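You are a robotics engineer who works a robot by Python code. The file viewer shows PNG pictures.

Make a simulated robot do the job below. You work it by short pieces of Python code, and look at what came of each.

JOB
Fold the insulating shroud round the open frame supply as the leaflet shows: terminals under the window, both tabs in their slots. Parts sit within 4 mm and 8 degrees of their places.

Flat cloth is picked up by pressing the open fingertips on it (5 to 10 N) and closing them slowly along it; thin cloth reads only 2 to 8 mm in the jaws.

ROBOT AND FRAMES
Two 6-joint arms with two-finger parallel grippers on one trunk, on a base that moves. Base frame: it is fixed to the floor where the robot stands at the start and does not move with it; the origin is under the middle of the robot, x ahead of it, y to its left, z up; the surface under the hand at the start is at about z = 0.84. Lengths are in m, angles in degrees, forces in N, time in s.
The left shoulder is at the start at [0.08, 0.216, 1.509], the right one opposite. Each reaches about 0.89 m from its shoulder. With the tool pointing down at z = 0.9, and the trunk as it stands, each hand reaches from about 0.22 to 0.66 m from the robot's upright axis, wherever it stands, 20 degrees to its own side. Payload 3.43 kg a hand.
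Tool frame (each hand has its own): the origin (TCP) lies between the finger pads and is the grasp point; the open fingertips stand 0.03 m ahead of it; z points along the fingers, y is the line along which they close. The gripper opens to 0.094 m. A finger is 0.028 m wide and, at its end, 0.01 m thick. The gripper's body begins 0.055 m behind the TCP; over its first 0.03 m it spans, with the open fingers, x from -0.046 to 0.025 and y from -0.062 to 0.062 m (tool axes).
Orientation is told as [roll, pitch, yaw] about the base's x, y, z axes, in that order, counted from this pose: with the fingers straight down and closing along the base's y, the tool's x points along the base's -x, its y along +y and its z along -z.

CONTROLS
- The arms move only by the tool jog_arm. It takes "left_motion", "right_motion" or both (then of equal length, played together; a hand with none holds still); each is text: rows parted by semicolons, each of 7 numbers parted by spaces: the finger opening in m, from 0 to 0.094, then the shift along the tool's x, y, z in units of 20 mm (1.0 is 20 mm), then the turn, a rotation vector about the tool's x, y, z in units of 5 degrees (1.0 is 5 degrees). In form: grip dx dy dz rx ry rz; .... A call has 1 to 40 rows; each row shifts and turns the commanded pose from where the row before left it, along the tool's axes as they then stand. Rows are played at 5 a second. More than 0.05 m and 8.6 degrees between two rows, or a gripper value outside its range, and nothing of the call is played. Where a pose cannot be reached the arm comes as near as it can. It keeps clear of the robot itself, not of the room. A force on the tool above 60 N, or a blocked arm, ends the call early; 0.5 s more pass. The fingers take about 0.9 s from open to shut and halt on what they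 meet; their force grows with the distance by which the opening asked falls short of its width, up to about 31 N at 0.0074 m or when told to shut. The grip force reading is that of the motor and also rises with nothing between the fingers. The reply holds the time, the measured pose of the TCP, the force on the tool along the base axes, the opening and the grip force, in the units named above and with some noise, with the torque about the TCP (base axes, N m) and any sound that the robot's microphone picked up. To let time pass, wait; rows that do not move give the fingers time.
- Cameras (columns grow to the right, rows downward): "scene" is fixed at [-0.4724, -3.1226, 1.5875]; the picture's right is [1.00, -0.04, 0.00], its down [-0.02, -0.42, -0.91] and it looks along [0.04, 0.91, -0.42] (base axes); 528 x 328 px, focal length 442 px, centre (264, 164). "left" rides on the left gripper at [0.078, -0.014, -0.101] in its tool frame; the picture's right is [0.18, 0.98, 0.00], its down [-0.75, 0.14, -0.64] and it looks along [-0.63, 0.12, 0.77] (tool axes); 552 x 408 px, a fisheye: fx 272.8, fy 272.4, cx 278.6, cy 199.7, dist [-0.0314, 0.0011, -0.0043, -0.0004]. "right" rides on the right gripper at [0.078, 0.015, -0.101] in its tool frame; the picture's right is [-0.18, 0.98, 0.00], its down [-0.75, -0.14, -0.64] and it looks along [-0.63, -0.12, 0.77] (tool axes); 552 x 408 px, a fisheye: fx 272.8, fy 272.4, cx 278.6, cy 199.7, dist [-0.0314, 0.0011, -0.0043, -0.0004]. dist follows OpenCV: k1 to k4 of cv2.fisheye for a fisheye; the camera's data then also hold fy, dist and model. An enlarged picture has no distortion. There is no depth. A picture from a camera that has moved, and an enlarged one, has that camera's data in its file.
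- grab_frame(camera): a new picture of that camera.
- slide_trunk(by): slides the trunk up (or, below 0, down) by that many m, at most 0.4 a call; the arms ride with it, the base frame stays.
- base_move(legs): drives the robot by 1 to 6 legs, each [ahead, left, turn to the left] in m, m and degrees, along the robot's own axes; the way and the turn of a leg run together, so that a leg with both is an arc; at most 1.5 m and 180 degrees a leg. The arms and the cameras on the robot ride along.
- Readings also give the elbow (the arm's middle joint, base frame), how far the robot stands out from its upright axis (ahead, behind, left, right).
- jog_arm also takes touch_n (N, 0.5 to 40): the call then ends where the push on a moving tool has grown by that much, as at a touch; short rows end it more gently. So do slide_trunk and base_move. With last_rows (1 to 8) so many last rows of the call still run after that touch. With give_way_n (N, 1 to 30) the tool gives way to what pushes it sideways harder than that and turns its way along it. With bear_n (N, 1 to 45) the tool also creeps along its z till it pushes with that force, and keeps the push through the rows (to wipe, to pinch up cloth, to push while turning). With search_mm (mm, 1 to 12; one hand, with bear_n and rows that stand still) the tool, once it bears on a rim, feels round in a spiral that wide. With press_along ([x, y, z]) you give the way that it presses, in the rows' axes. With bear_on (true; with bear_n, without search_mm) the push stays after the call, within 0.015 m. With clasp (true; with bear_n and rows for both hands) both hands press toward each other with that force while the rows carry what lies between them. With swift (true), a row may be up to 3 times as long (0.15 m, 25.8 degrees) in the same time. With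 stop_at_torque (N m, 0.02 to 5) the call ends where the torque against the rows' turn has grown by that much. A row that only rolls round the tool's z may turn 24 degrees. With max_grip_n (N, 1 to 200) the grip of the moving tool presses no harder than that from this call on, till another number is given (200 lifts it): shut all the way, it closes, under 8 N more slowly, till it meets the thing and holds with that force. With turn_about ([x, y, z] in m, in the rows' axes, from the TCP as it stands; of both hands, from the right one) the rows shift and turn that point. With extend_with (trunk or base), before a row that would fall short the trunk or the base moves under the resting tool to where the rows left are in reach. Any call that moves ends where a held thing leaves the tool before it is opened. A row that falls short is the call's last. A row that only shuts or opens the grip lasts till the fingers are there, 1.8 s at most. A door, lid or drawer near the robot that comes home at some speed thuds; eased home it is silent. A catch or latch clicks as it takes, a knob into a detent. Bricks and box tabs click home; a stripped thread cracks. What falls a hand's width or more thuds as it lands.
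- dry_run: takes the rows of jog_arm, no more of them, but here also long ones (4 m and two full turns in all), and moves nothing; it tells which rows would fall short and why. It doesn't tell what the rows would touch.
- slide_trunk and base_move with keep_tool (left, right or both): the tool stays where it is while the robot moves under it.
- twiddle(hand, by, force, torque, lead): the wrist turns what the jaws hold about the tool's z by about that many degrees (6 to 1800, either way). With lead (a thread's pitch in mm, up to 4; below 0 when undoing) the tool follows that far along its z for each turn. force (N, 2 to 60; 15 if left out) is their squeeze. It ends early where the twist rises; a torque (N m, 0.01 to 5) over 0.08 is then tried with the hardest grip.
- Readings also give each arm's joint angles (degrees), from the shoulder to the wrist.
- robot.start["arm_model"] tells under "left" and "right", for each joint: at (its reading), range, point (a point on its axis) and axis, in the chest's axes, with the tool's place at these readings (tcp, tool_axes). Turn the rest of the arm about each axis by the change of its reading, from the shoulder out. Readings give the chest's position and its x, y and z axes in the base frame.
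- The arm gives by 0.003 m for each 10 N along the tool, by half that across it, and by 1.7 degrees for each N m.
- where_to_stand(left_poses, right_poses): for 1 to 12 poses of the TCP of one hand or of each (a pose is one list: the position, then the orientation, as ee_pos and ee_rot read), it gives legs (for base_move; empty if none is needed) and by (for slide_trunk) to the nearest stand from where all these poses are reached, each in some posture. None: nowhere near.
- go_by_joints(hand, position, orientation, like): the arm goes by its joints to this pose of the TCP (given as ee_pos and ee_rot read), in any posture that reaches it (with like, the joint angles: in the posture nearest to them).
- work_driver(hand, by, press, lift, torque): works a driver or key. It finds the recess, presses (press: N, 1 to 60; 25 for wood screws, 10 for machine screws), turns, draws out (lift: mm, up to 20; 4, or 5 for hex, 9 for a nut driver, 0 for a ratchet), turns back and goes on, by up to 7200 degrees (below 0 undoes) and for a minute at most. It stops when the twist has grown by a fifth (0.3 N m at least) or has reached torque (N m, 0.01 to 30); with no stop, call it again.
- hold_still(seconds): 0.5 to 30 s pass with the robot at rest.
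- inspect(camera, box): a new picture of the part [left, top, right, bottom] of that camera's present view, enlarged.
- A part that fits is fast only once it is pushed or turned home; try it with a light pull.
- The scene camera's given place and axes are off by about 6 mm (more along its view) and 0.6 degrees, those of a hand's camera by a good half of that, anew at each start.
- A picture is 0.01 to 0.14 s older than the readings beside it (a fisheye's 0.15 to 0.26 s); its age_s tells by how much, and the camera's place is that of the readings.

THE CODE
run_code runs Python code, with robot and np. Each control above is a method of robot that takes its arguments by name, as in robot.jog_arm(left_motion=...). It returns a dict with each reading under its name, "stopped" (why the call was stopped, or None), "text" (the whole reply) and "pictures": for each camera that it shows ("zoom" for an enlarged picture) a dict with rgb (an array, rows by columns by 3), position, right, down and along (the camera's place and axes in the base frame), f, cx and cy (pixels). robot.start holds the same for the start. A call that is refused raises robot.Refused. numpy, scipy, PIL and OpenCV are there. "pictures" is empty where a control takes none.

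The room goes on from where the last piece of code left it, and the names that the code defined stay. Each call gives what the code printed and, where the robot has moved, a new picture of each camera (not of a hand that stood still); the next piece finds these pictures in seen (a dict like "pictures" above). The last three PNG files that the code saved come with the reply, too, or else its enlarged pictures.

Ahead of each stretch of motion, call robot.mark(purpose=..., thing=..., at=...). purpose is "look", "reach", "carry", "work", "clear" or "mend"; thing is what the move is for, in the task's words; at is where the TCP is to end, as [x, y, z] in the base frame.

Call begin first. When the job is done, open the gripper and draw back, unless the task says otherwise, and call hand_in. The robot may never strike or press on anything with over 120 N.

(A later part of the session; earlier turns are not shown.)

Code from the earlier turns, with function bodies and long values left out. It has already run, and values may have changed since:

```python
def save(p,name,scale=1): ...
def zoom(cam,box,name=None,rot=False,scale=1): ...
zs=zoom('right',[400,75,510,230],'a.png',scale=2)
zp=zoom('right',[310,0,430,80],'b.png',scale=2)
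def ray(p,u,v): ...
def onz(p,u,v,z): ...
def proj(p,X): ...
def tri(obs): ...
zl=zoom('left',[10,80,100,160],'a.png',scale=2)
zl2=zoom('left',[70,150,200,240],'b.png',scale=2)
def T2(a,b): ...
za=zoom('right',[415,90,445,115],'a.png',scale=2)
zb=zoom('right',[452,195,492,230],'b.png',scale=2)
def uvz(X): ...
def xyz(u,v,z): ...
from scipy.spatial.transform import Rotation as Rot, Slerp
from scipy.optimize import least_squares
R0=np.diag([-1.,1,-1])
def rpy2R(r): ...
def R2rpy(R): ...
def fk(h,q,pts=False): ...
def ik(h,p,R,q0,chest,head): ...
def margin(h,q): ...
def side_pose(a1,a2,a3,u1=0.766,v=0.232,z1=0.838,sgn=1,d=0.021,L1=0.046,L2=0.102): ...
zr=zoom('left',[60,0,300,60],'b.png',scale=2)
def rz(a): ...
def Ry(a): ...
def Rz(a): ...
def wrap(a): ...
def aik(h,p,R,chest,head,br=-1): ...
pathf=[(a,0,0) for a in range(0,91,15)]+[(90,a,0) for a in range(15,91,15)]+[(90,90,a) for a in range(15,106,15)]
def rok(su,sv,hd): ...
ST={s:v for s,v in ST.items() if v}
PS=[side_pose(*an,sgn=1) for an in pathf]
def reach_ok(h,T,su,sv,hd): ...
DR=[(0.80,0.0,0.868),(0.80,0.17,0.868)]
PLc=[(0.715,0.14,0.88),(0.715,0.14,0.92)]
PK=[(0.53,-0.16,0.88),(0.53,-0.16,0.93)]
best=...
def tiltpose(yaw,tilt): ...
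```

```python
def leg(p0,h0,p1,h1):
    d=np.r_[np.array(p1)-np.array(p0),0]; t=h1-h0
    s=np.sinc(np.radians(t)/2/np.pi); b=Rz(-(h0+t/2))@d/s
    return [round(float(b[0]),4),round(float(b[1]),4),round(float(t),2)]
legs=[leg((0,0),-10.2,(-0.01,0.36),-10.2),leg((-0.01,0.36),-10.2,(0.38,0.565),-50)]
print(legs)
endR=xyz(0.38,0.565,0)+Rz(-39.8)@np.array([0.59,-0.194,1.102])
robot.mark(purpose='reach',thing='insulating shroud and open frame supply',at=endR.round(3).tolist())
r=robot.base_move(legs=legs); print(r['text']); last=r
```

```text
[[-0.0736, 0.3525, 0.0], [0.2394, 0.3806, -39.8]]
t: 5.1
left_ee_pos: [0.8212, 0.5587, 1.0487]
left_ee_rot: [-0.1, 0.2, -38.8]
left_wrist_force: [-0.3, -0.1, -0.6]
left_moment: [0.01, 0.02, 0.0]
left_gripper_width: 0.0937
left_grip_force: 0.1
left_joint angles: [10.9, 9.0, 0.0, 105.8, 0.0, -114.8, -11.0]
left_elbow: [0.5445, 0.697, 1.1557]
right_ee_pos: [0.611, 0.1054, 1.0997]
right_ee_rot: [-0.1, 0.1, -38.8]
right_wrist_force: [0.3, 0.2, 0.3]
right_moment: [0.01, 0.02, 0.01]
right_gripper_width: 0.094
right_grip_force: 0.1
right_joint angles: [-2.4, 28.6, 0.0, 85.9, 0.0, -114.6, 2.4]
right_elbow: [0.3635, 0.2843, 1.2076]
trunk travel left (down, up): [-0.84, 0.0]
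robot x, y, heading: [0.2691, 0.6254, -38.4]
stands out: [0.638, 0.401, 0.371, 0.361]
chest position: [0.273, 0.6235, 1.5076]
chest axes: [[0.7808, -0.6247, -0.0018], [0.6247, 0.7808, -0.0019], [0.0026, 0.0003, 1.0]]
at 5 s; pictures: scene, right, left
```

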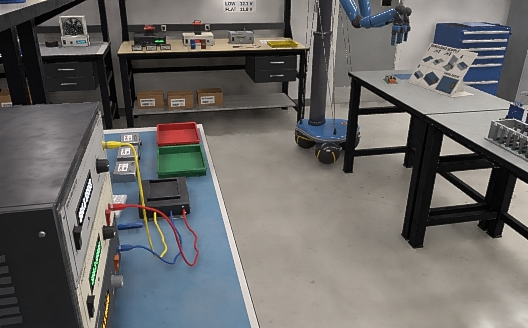

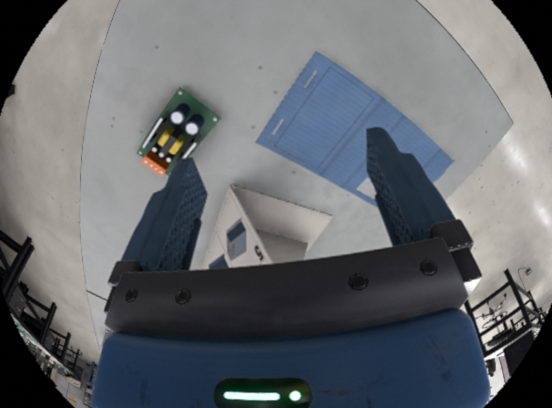

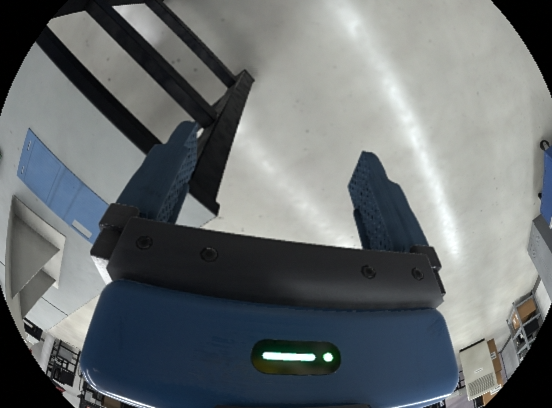

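```python
def zoom_at(cam,X,size,name=None,scale=2):
    p=robot.grab_frame(camera=cam)['pictures'][cam]; c=proj(p,X); W,H=(528,328) if cam=='scene' else (552,408)
    b=np.array([c[0]-size/2,c[1]-size/2,c[0]+size/2,c[1]+size/2]); b=np.clip(b,0,[W,H,W,H])
    return zoom(cam,b,name,scale=scale)
s2=zoom('right',[250,45,400,195],'a.png',scale=2)
p2=zoom('right',[130,82,228,180],'b.png',scale=2)
l2=zoom('left',[10,120,120,250],'c.png',scale=2)
print(uvz(np.array(last['chest position'])))
```

```text
[0.379 0.565 1.508]
at 5 s; pictures: a.png, b.png, c.png
```

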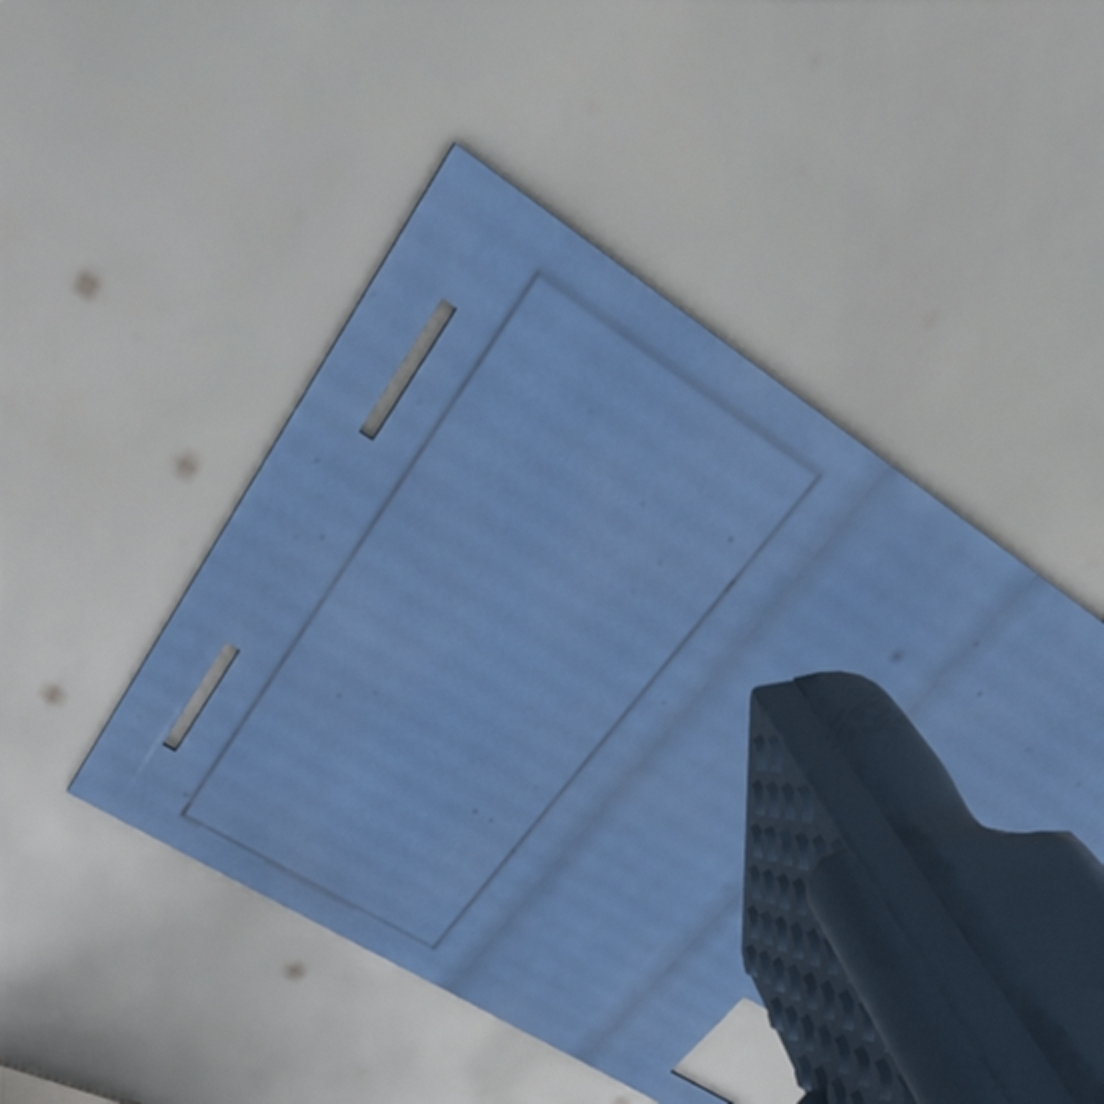

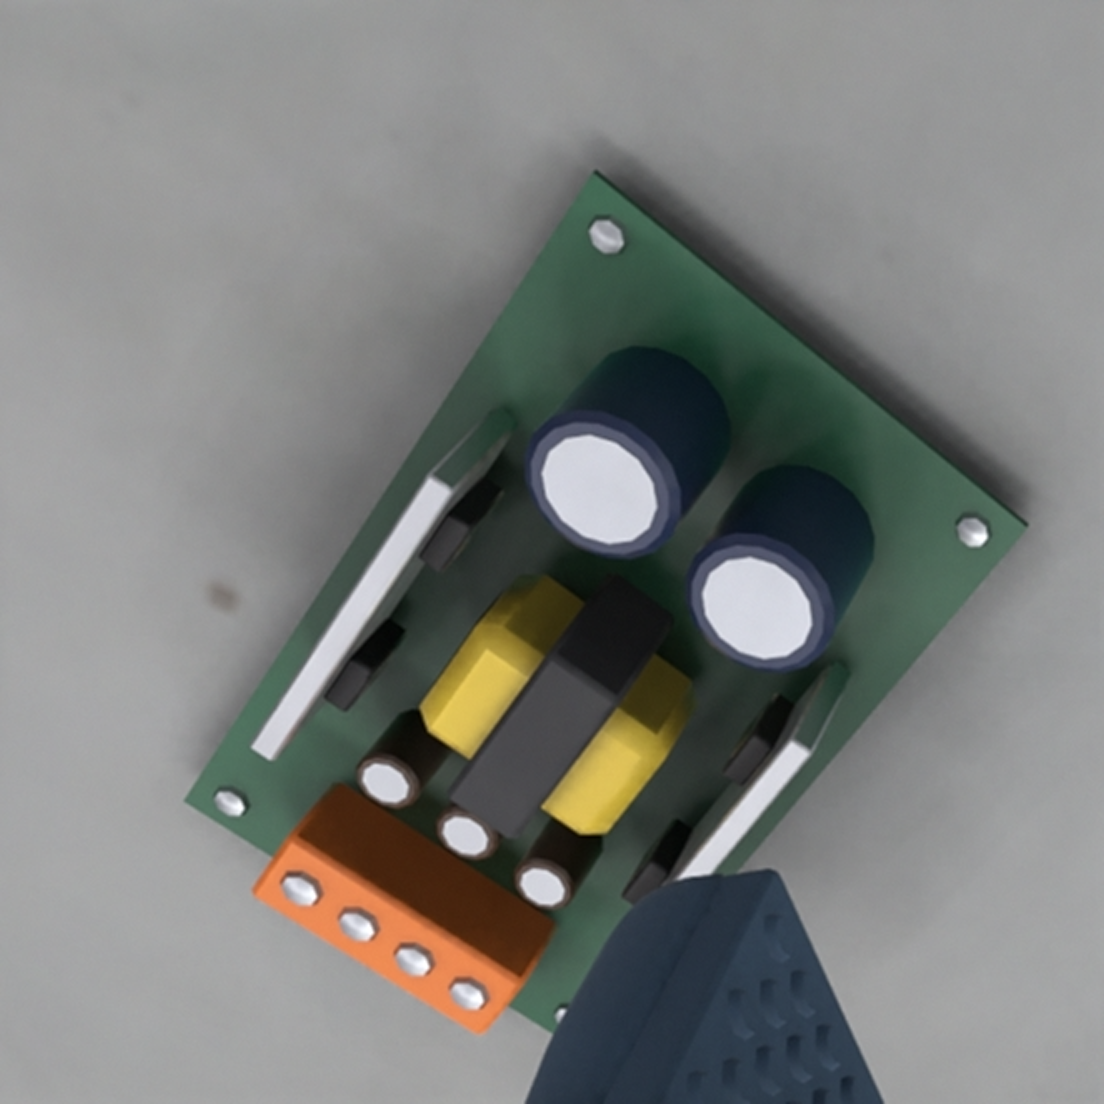

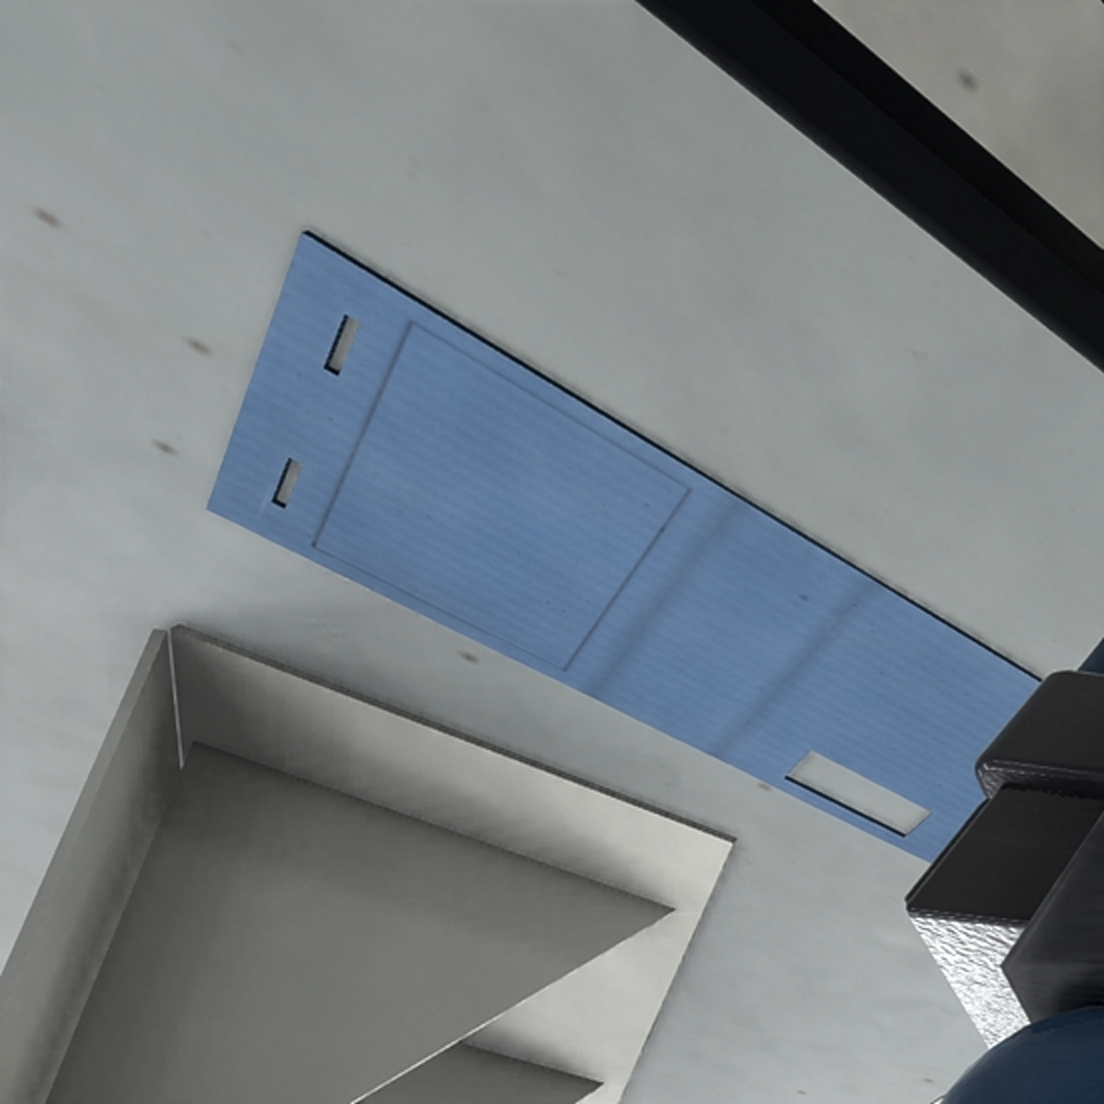

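```python
OBS=[]
def add(cam,p,**kw):
    for k,(u,v) in kw.items(): OBS.append((cam,p,k,u/2,v/2))
add('right',zs,c0=(151,380),c1=(845,140),o0=(187,461),o1=(768,268),o2=(691,535),o3=(182,682),t0=(229,297),t1=(488,207),t2=(612,14),t3=(91,636),w1=(268,846),dot=(579,680))
add('right',za,c0=(253,563),o0=(371,835),t0=(512,285))
add('right',s2,c0=(69,791),c1=(455,145),o0=(183,815),o1=(539,272),o2=(820,475),o3=(433,947),t0=(52,694),t1=(186,466),t2=(87,285),t3=(294,971),w1=(744,998),w0=(671,1073),dot=(897,656))
add('left',zl2,c0=(244,400),o0=(337,491),t0=(298,343),t1=(561,349),t2=(588,213),t3=(337,633))
add('left',l2,c0=(207,508),c1=(303,236),o0=(314,546),o1=(412,322),o2=(690,489),o3=(565,670),t0=(164,447),t1=(199,346),t2=(47,216),t3=(469,657),w1=(811,752),w0=(784,778),dot=(805,597))
add('right',zp,p0=(75,398),p1=(942,240),p2=(813,786),sc0=(111,437),sc1=(896,296),sc2=(791,754),cap0=(826,464),cap1=(785,662),te0=(184,556),te3=(181,766),h1=(755,324),h0=(357,396),h2=(666,805),h3=(327,857),t4=(284,266))
add('right',p2,p0=(185,800),p1=(594,175),p2=(1026,527),sc0=(230,802),sc1=(606,236),sc2=(972,532),cap0=(598,489),cap1=(756,608),te0=(300,889),te3=(468,995),h1=(428,476),h0=(251,748),h2=(809,754),t4=(222,597))
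add('left',zl,p0=(300,838),p1=(636,914),p2=(684,1050),sc0=(321,857),sc1=(623,924),sc2=(668,1041),cap0=(549,967),cap1=(576,1018),te0=(321,908),te3=(367,974),h1=(502,921),h0=(343,888),h2=(560,1047),h3=(430,1021),t4=(388,828))
CAL={'left':np.zeros(6),'right':np.zeros(6)}
def corr(cam,p,c=None):
    if cam=='scene': return p
    c=CAL[cam] if c is None else c
    B=np.c_[p['right'],p['down'],p['along']]; B2=B@Rot.from_rotvec(c[3:]).as_matrix()
    q=dict(p); q['position']=np.array(p['position'])+B@c[:3]; q['right'],q['down'],q['along']=B2.T; return q
def bundle(extra=None):
    global PT
    names=sorted({o[2] for o in OBS if sum(1 for x in OBS if x[2]==o[2])>1}); ix={n:i for i,n in enumerate(names)}
    ob=[o for o in OBS if o[2] in ix]
    X0=np.array([tri([(corr(o[0],o[1]),o[3],o[4]) for o in ob if o[2]==n])[0] for n in names])
    key=lambda o:(o[0],)+tuple(np.round(o[1]['position'],2)); views=sorted({key(o) for o in ob}); vi=np.array([views.index(key(o)) for o in ob])
    B=np.array([np.c_[o[1]['right'],o[1]['down'],o[1]['along']] for o in ob]); P=np.array([o[1]['position'] for o in ob])
    D=np.array([B[i].T@ray(o[1],o[3],o[4])[1] for i,o in enumerate(ob)]); ci=np.array([o[0]=='right' for o in ob]).astype(int); pi=np.array([ix[o[2]] for o in ob]); nv=len(views)
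    def f(x,full=False):
        c=x[:12].reshape(2,6); vv=x[12:12+6*nv].reshape(nv,6); X=x[12+6*nv:].reshape(-1,3); cc=c[ci]+vv[vi]
        o=P+np.einsum('nij,nj->ni',B,cc[:,:3]); d=np.einsum('nij,nj->ni',B,Rot.from_rotvec(cc[:,3:]).apply(D)); e=X[pi]-o; e/=np.linalg.norm(e,axis=1)[:,None]
        rr=(e-d)/0.0007
        if full: return np.linalg.norm(rr,axis=1)
        out=[rr.ravel(),(c/[.002,.002,.003,.005,.005,.005]).ravel(),(vv/[.0004,.0004,.0004,.0008,.0008,.0008]).ravel()]
        if extra: out.append(extra({n:X[i] for n,i in ix.items()}))
        return np.concatenate(out)
    s=least_squares(f,np.r_[CAL['left'],CAL['right'],np.zeros(6*nv),X0.ravel()],loss='soft_l1',f_scale=2,x_scale=0.001)
    CAL['left']=s.x[:6];CAL['right']=s.x[6:12]; X=s.x[12+6*nv:].reshape(-1,3); PT={n:X[i] for n,i in ix.items()}
    sd=np.sqrt(np.diag(np.linalg.inv(s.jac.T@s.jac)))
    print('cal',(CAL['left']*1000).round(1),(CAL['right']*1000).round(1),'sd',(sd[:12]*1000).round(1)); rr=f(s.x,True); print('rms',np.sqrt((rr**2).mean()),[(ob[i][0],ob[i][2],round(rr[i],1)) for i in np.argsort(-rr)[:4]])
def extra(P):
    zt=np.mean([P[k][2] for k in P if k in('t0','t1','t2','t3','t4')])
    return np.array([(P[k][2]-zt)/.0002 for k in ('t0','t1','t2','t3','t4')]+[(P[k][2]-zt-.0015)/.0002 for k in ('c0','c1','o0','o1','o2','o3','w0','w1','dot')])
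np.set_printoptions(precision=4)
bundle(extra)
for k,x in PT.items(): print(k,uvz(x))
```

```text
cal [-0.5  2.8 -3.3 -0.9 -2.5 -3.5] [-1.1 -3.1  2.9  1.1 -2.8  0.3] sd [1.7 2.  2.4 1.8 2.2 2.3 1.4 1.8 2.2 1.9 1.8 2.3]
rms 1.129675383132612 [('left', 'h1', np.float64(3.7)), ('right', 'h1', np.float64(3.6)), ('left', 'cap0', np.float64(3.4)), ('left', 'c1', np.float64(2.9))]
c0 [ 0.6438 -0.1163  0.8412]
c1 [0.6447 0.0428 0.8414]
cap0 [ 0.5266 -0.1165  0.8746]
cap1 [ 0.552  -0.1222  0.8745]
dot [0.7935 0.0126 0.8413]
h0 [ 0.4919 -0.1848  0.874 ]
h1 [ 0.5054 -0.1266  0.8731]
h2 [ 0.567  -0.1414  0.8746]
h3 [ 0.5535 -0.1992  0.8744]
o0 [ 0.6712 -0.1071  0.8414]
o1 [0.672  0.0338 0.8413]
o2 [0.7489 0.0334 0.8414]
o3 [ 0.7478 -0.1074  0.8413]
p0 [ 0.4766 -0.2224  0.8463]
p1 [ 0.5086 -0.0864  0.8455]
p2 [ 0.582  -0.1038  0.8462]
sc0 [ 0.4838 -0.218   0.8476]
sc1 [ 0.5128 -0.0937  0.8473]
sc2 [ 0.575  -0.1084  0.8475]
t0 [ 0.629  -0.0964  0.8398]
t1 [ 0.6302 -0.035   0.8397]
t2 [ 0.5952 -0.0146  0.8397]
t3 [ 0.721  -0.1334  0.8398]
t4 [ 0.4732 -0.185   0.8399]
te0 [ 0.5021 -0.2131  0.8669]
te3 [ 0.5316 -0.2199  0.8671]
w0 [ 0.8296 -0.1075  0.8413]
w1 [ 0.8299 -0.0779  0.8414]
at 5 s; pictures: none, as the robot has not moved
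```

```python
def pose(h,r=None):
    r=r or last; return np.array(r[h+'_ee_pos'],float),rpy2R(r[h+'_ee_rot'])
def rows_from(poses,grips):
    out=[]
    for (p0,A),(p1,B),g in zip(poses[:-1],poses[1:],grips):
        d=A.T@(p1-p0)/0.02; w=np.degrees(Rot.from_matrix(A.T@B).as_rotvec())/5
        out.append(' '.join(f'{x:.4f}' for x in [g,*d,*w]))
    return '; '.join(out)
def ease(n,a=0.25):
    t=(np.arange(n)+.5)/n; v=np.minimum(1,np.minimum(t,1-t)/a+0.1); s=np.r_[0,np.cumsum(v)]; return s/s[-1]
def curve(P0,P1,n,via=()):
    C=[P0[0],*via,P1[0]]; sl=Slerp([0,1],Rot.from_matrix([P0[1],P1[1]])); out=[]
    for s in ease(n):
        c=[np.array(x) for x in C]
        while len(c)>1: c=[a*(1-s)+b*s for a,b in zip(c[:-1],c[1:])]
        out.append((c[0],sl(min(s,1)).as_matrix()))
    return out
def show(r):
    print('t',r['t'],'stopped',r['stopped'],'chest z',r['chest position'][2])
    for h in ('left','right'):
        print(h,'uvz',uvz(np.array(r[h+'_ee_pos'])),'rot',r[h+'_ee_rot'],'F(uvz)',uvz(np.array(r[h+'_wrist_force'])).round(2),'M',uvz(np.array(r[h+'_moment'])).round(3),'w',r[h+'_gripper_width'],'g',r[h+'_grip_force'],'q',r[h+'_joint angles'])
    known=set(robot.start.keys())
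    for l in r['text'].split('\n'):
        if l.split(':')[0] not in known: print('  >',l)
def jog(**kw):
    global last
    last=robot.jog_arm(**kw); show(last); return last
pick=xyz(0.5294,-0.163,0.882); Rp=rpy2R([0,0,-93.0])
robot.mark(purpose='reach',thing='open frame supply and insulating shroud',at=(pick+[0,0,0.035]).round(3).tolist())
last=robot.slide_trunk(by=-0.15); show(last)
n=16
PL=curve(pose('left'),(xyz(0.80,0.015,0.886),tiltpose(-80.1,22)),n,via=[xyz(0.81,0.06,0.915)])
PR=curve(pose('right'),(pick+[0,0,0.035],Rp),n,via=[pick+[0,0,0.06]])
mL=rows_from(PL,[0.094]*n); mR=rows_from(PR,[0.088]*n)
print(robot.dry_run(left_motion=mL,right_motion=mR)['text'])
```

```text
t 7.5 stopped None chest z 1.3574
left uvz [0.9034 0.4056 0.9021] rot [0.0, 0.0, -38.7] F(uvz) [0.3  0.56 0.5 ] M [ 0.003 -0.041  0.02 ] w 0.0937 g 0.1 q [10.9, 8.9, 0.0, 106.0, 0.0, -114.9, -10.9]
right uvz [ 0.6174 -0.0053  0.9526] rot [0.0, 0.0, -38.6] F(uvz) [-0.36 -0.85 -0.6 ] M [-0.002 -0.01   0.01 ] w 0.094 g 0.0 q [-2.4, 28.6, 0.0, 86.0, 0.0, -114.6, 2.4]
every row is in reach
at 8 s; pictures: scene, right, left
```

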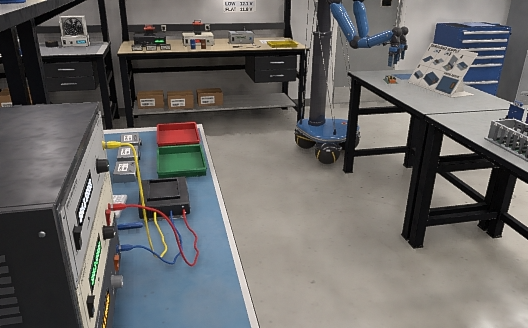

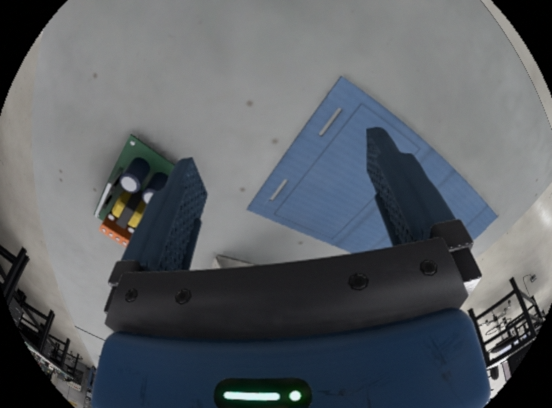

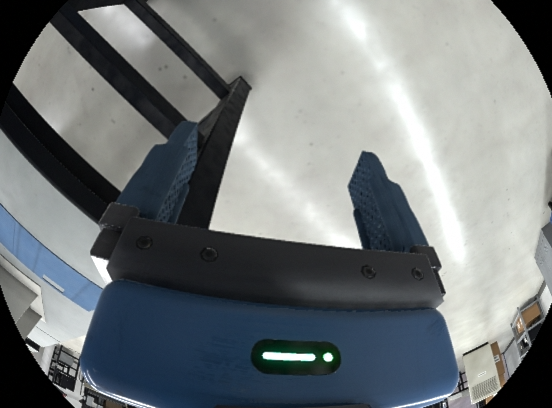

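```python
s3=zoom('right',[240,60,440,260],'a.png',scale=2)
jog(left_motion=mL,right_motion=mR)
p4=zoom('right',[205,10,365,170],'b.png',scale=2)
l4=zoom('left',[400,60,540,220],'c.png',scale=2)
```

```text
t 11.2 stopped None chest z 1.3573
left uvz [0.8003 0.0129 0.8839] rot [0.0, -21.9, -79.8] F(uvz) [0.84 0.15 0.2 ] M [ 0.02  -0.004  0.01 ] w 0.0937 g 0.0 q [-20.6, 45.1, 0.0, 41.9, 8.2, -66.6, -22.4]
right uvz [ 0.5291 -0.1633  0.9147] rot [-0.1, 0.1, -93.0] F(uvz) [ 0.5   0.52 -0.6 ] M [ 0.008 -0.012  0.02 ] w 0.0879 g 0.0 q [14.6, 42.1, 0.0, 55.8, 0.0, -98.0, 39.7]
  > left joints allow a turn about the tool's z of: [150.0, -190.0]
  > right joints allow a turn about the tool's z of: [130.0, -210.0]
at 11 s; pictures: scene, right, left, a.png, b.png, c.png
```

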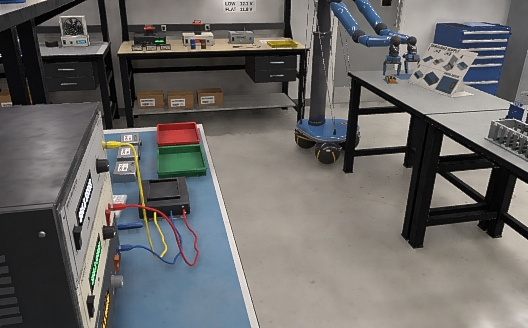

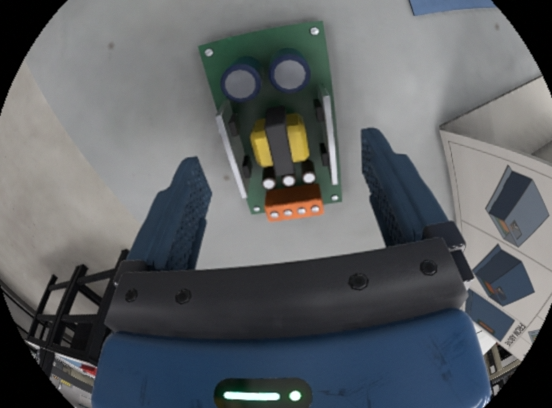

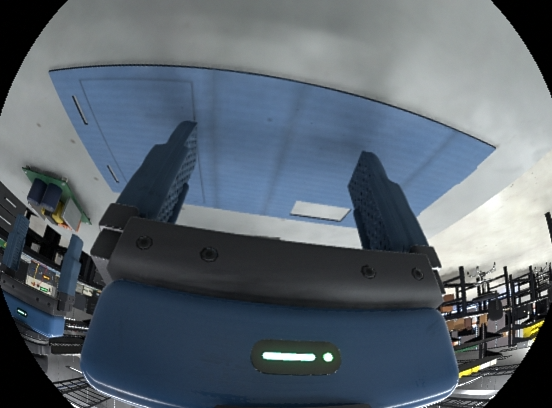

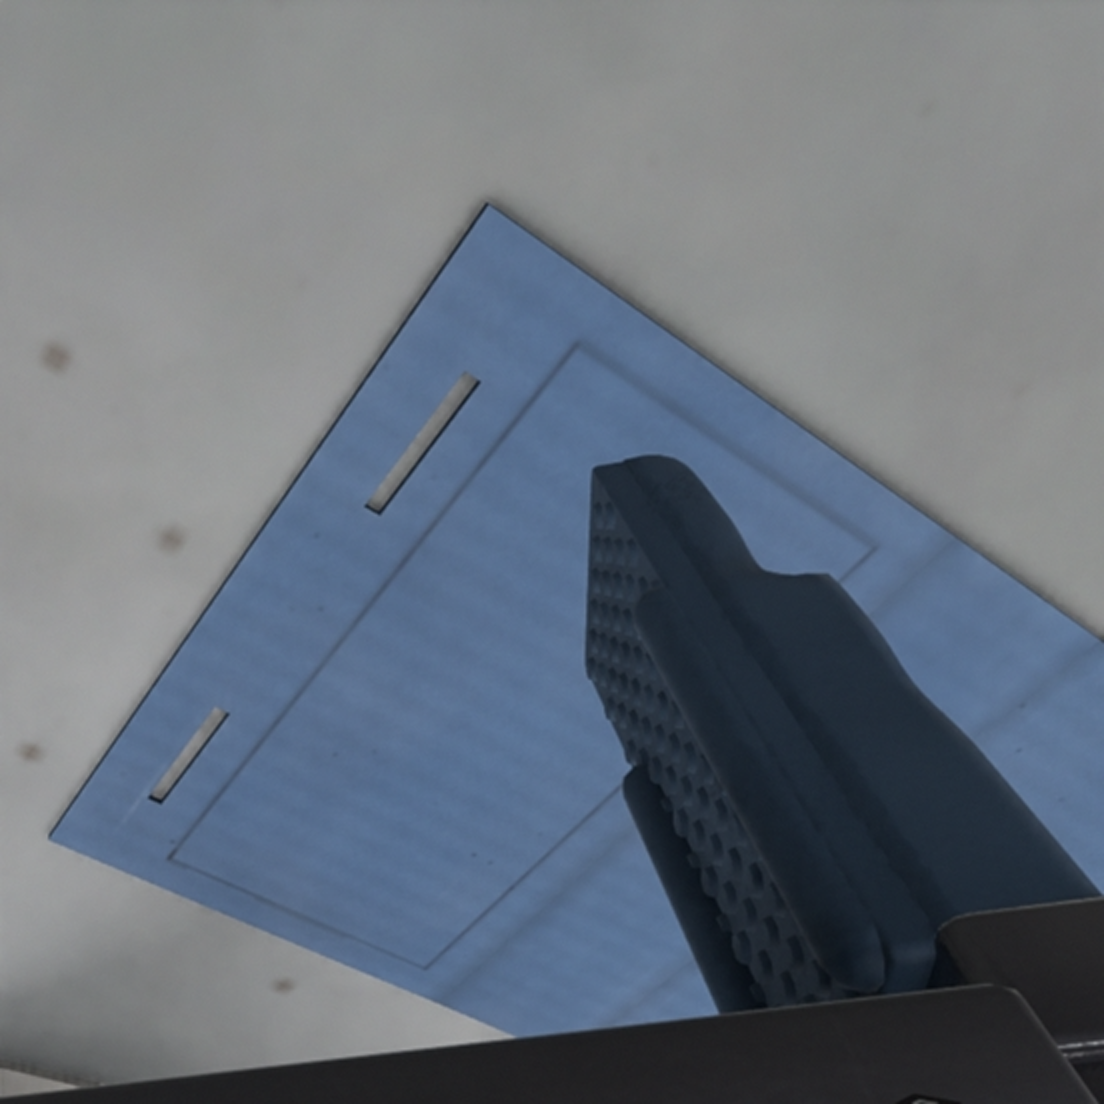

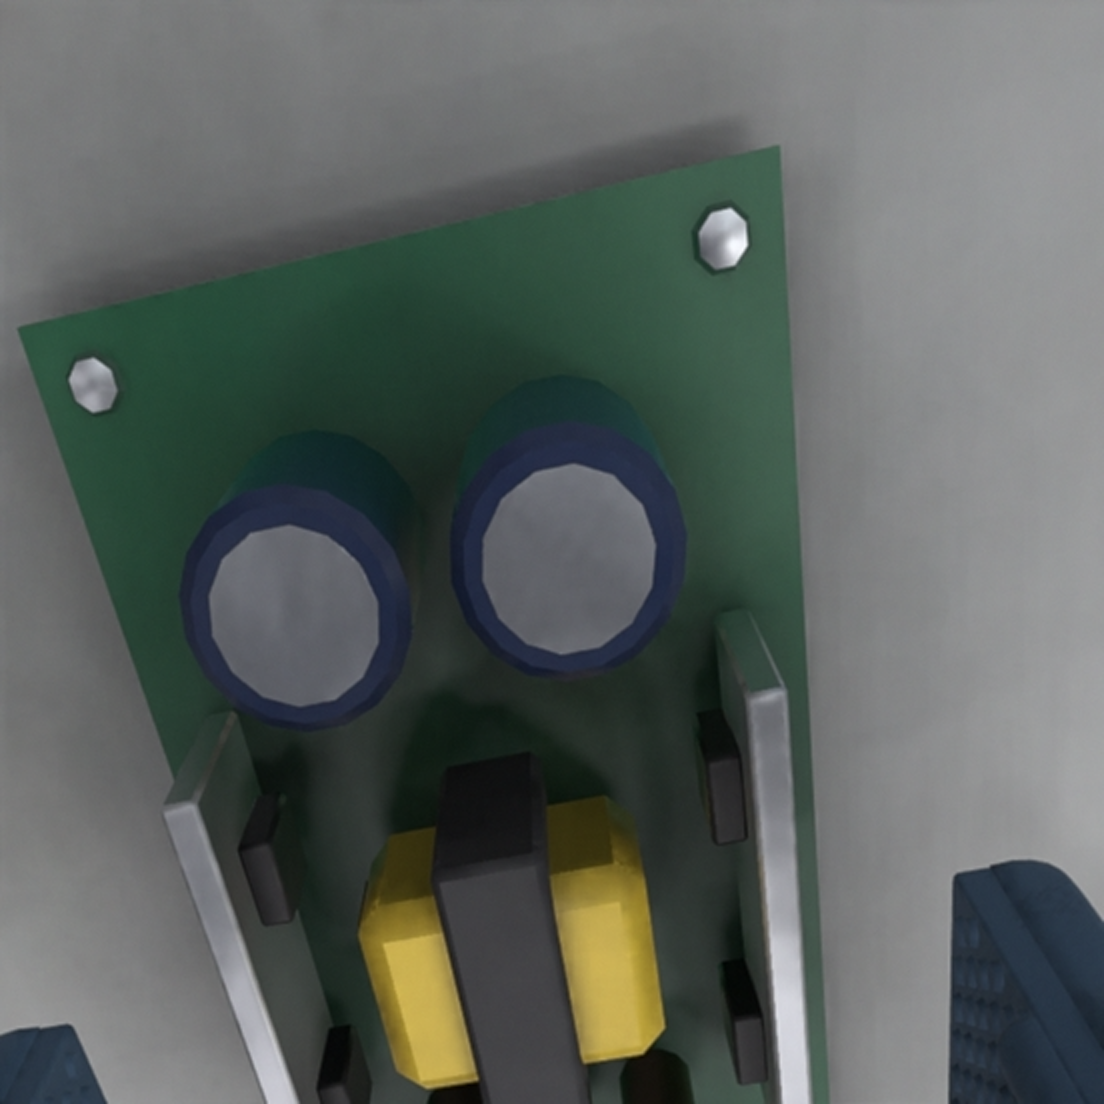

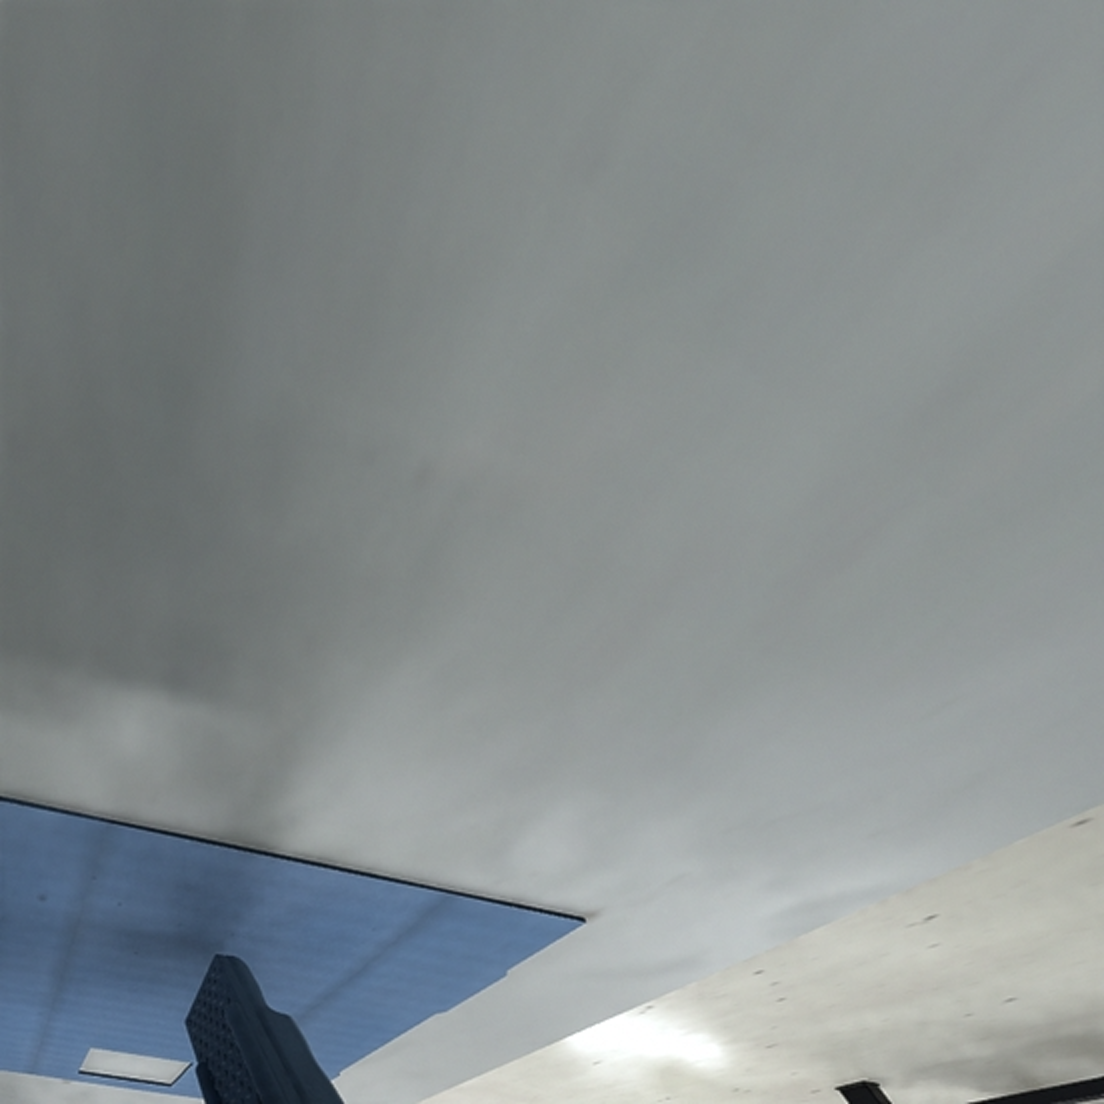

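```python
l5=zoom('left',[215,60,445,235],'a.png',scale=2)
l6=zoom('left',[150,70,270,215],'b.png',scale=2)
p5=zoom('right',[235,150,355,230],'c.png',scale=2)
```

```text
at 11 s; pictures: a.png, b.png, c.png
```

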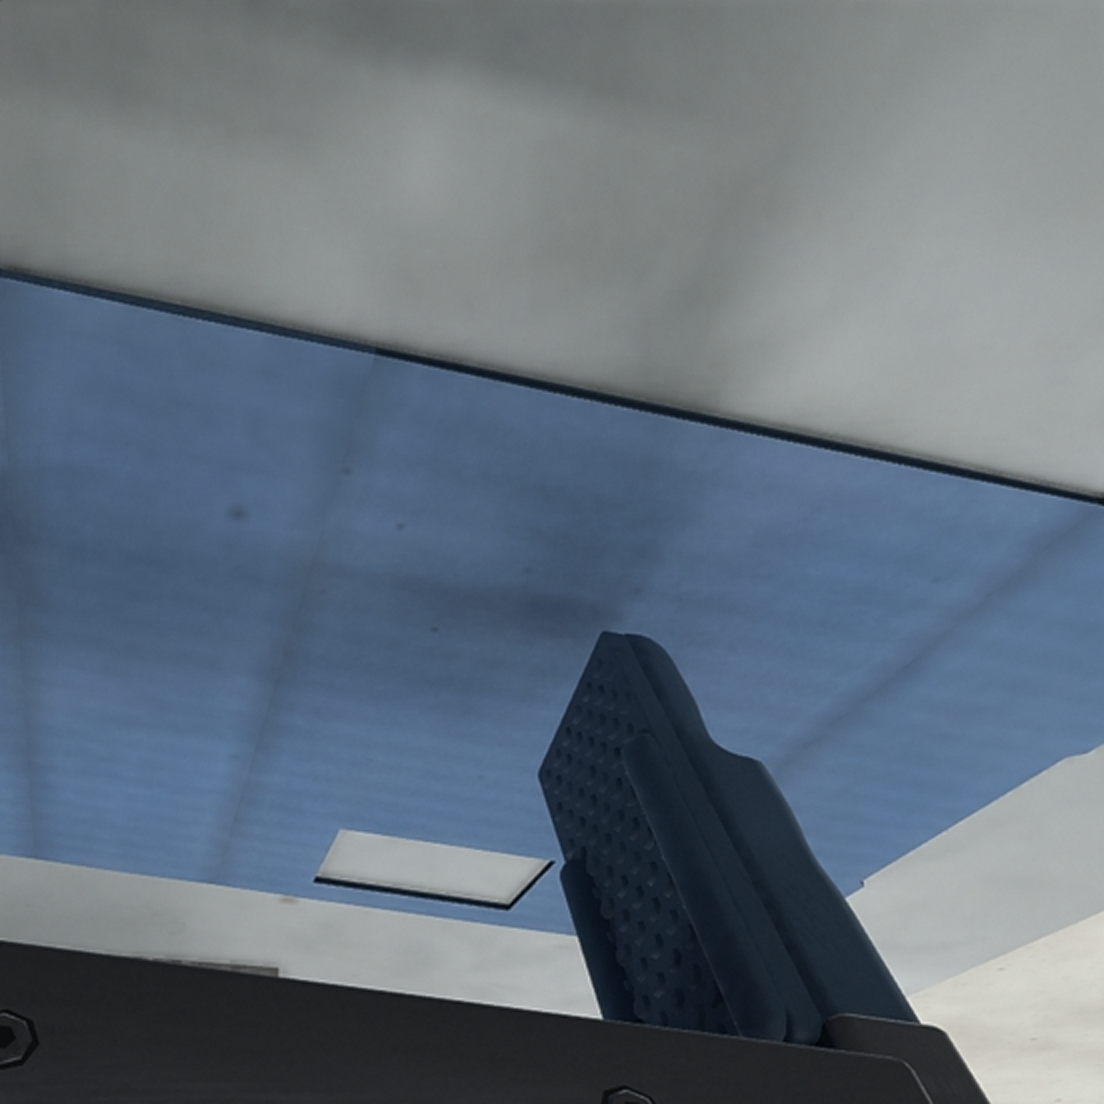

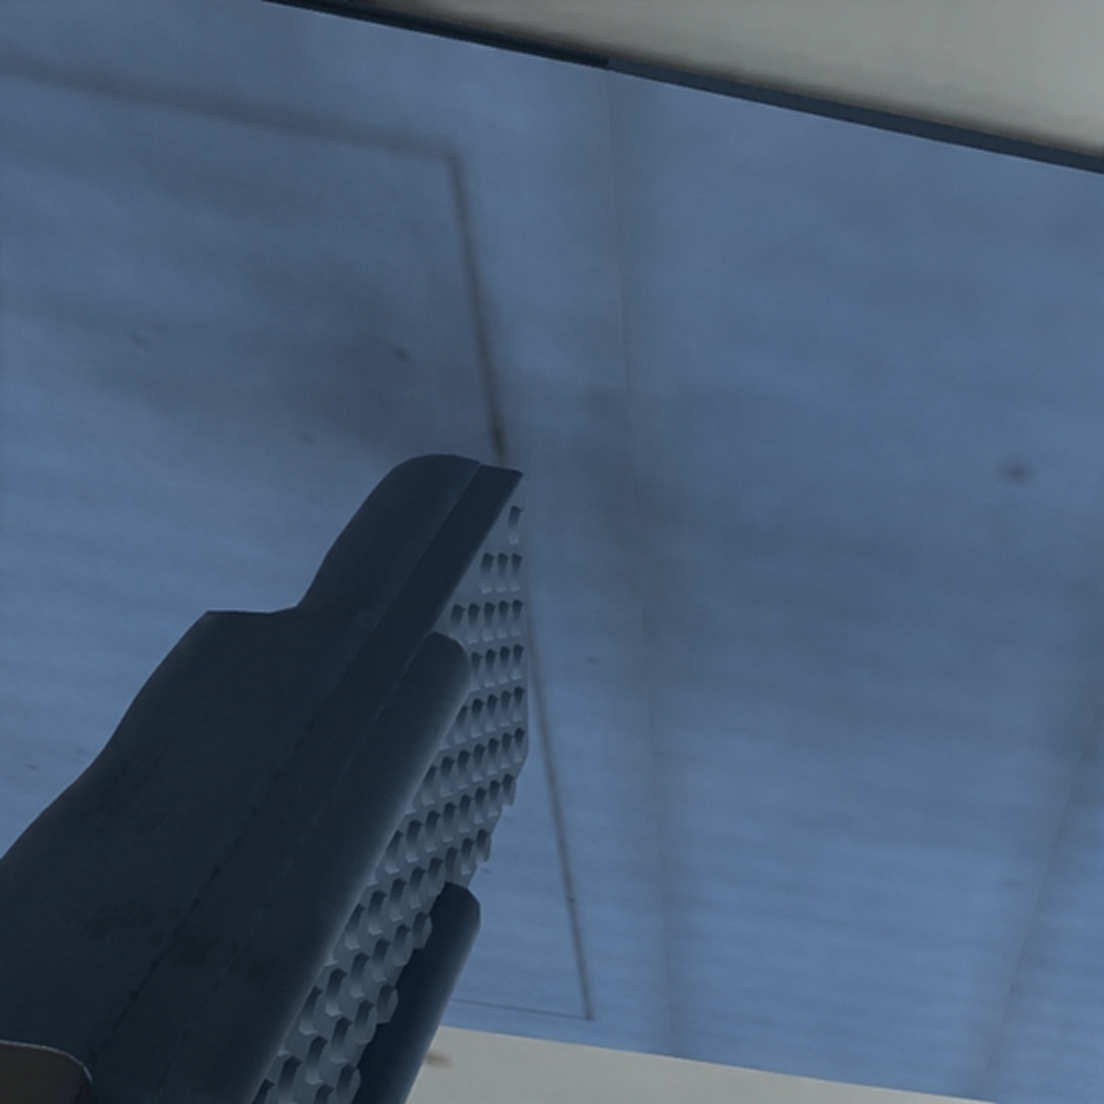

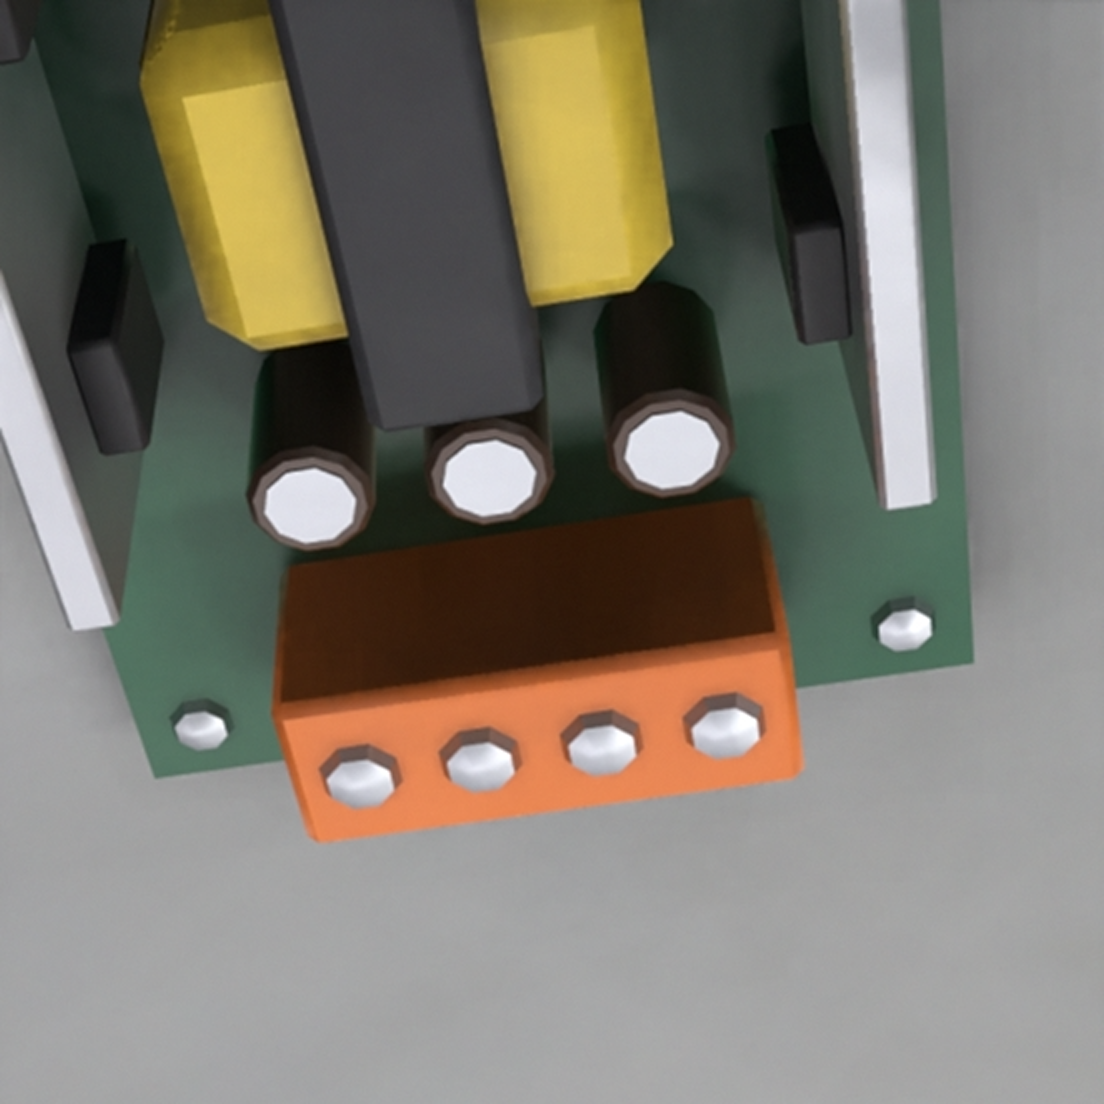

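```python
add('right',s3,c0=(50,837),c1=(488,205),o0=(171,858),o1=(579,343),o2=(876,549),o3=(426,968),t0=(30,752),t1=(172,539),t2=(56,357),t3=(284,986),dot=(1020,750))
add('right',p4,p1=(18,328),p2=(780,146),sc1=(93,385),sc2=(723,238),cap0=(294,615),cap1=(569,558),h1=(164,808),h2=(787,689))
add('right',p5,p0=(155,778),p3=(973,662),sc0=(201,731),te0=(361,785),te3=(727,734),h0=(71,631),h3=(936,503))
add('right',zp,p3=(85,897))
add('left',l5,w1=(341,829),w0=(314,879),dot=(237,513))
add('left',l6,o2=(455,156),o3=(590,1019))
add('left',l4,f1=(586,922)); add('right',zb,f1=(775,548))
l7=zoom('left',[45,55,130,140],'a.png',scale=2)
bundle(extra)
for k,x in PT.items(): print(k,uvz(x))
zs_=PT['o2'][2]
def Lz(cam,p,u,v,z): return uvz(onz(corr(cam,p),u/2,v/2,z))
print('k1',Lz('left',l6,607,70,zs_),Lz('left',l6,672,1056,zs_))
print('k2',Lz('left',l5,377,354,zs_),Lz('left',l5,218,883,zs_))
print('k3',Lz('left',l5,1098,507,zs_),Lz('left',l5,782,768,zs_))
print('win',Lz('left',l5,555,861,zs_),Lz('left',l5,510,909,zs_))
print('tab',Lz('left',l5,1088,754,zs_),Lz('left',l5,861,882,zs_),Lz('left',l5,864,887,zs_))
print('edge',Lz('left',l2,636,0,zs_-.0015),Lz('left',l2,1103,370,zs_-.0015),Lz('left',zr,1037,408,zs_-.0015),Lz('left',zr,1041,1100,zs_-.0015),Lz('left',zr,1047,1100,zs_-.0015))
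```

```text
cal [ 1.7  1.5 -3.5  0.1 -3.2 -6. ] [-1.5 -2.1  3.1  2.9 -1.1 -2.3] sd [0.8 1.4 1.1 1.4 1.6 1.4 0.6 1.1 1.3 1.4 1.4 1.6]
rms 6.813698411415314 [('right', 'dot', np.float64(74.8)), ('left', 'h1', np.float64(5.9)), ('left', 'cap0', np.float64(4.4)), ('left', 'c1', np.float64(4.0))]
c0 [ 0.6435 -0.1156  0.8402]
c1 [0.6434 0.0438 0.8404]
cap0 [ 0.5264 -0.1162  0.8735]
cap1 [ 0.5518 -0.122   0.8736]
dot [0.793  0.0144 0.8408]
f1 [0.9499 0.0442 0.8409]
h0 [ 0.4915 -0.185   0.8732]
h1 [ 0.5049 -0.1271  0.8727]
h2 [ 0.5667 -0.1411  0.8737]
h3 [ 0.5534 -0.1992  0.8734]
o0 [ 0.6711 -0.1064  0.8404]
o1 [0.671  0.0348 0.8403]
o2 [0.748  0.0346 0.8403]
o3 [ 0.7479 -0.1063  0.8403]
p0 [ 0.4763 -0.2228  0.8453]
p1 [ 0.5077 -0.0865  0.8448]
p2 [ 0.5816 -0.1035  0.8453]
p3 [ 0.5503 -0.2399  0.8451]
sc0 [ 0.4835 -0.2183  0.8465]
sc1 [ 0.5121 -0.0936  0.8464]
sc2 [ 0.5745 -0.1079  0.8466]
t0 [ 0.6286 -0.0958  0.8388]
t1 [ 0.6296 -0.0343  0.8387]
t2 [ 0.5943 -0.014   0.8388]
t3 [ 0.721  -0.1325  0.8388]
t4 [ 0.4728 -0.1853  0.8389]
te0 [ 0.502  -0.2135  0.8663]
te3 [ 0.5314 -0.2201  0.8665]
w0 [ 0.8297 -0.1055  0.8401]
w1 [ 0.8299 -0.0763  0.8403]
k1 [0.7589 0.0442 0.8403] [ 0.7588 -0.1148  0.8403]
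k2 [0.8052 0.0443 0.8403] [ 0.8057 -0.114   0.8403]
k3 [0.9055 0.0437 0.8403] [ 0.9048 -0.0257  0.8403]
win [ 0.8804 -0.0758  0.8403] [ 0.8807 -0.1045  0.8403]
tab [ 0.9524 -0.0062  0.8403] [ 0.9496 -0.0639  0.8403] [ 0.9519 -0.0659  0.8403]
edge [0.6856 0.1919 0.8388] [0.8164 0.1917 0.8388] [0.3616 0.1953 0.8388] [0.7527 0.1938 0.8388] [0.7526 0.1992 0.8388]
at 11 s; pictures: a.png
```

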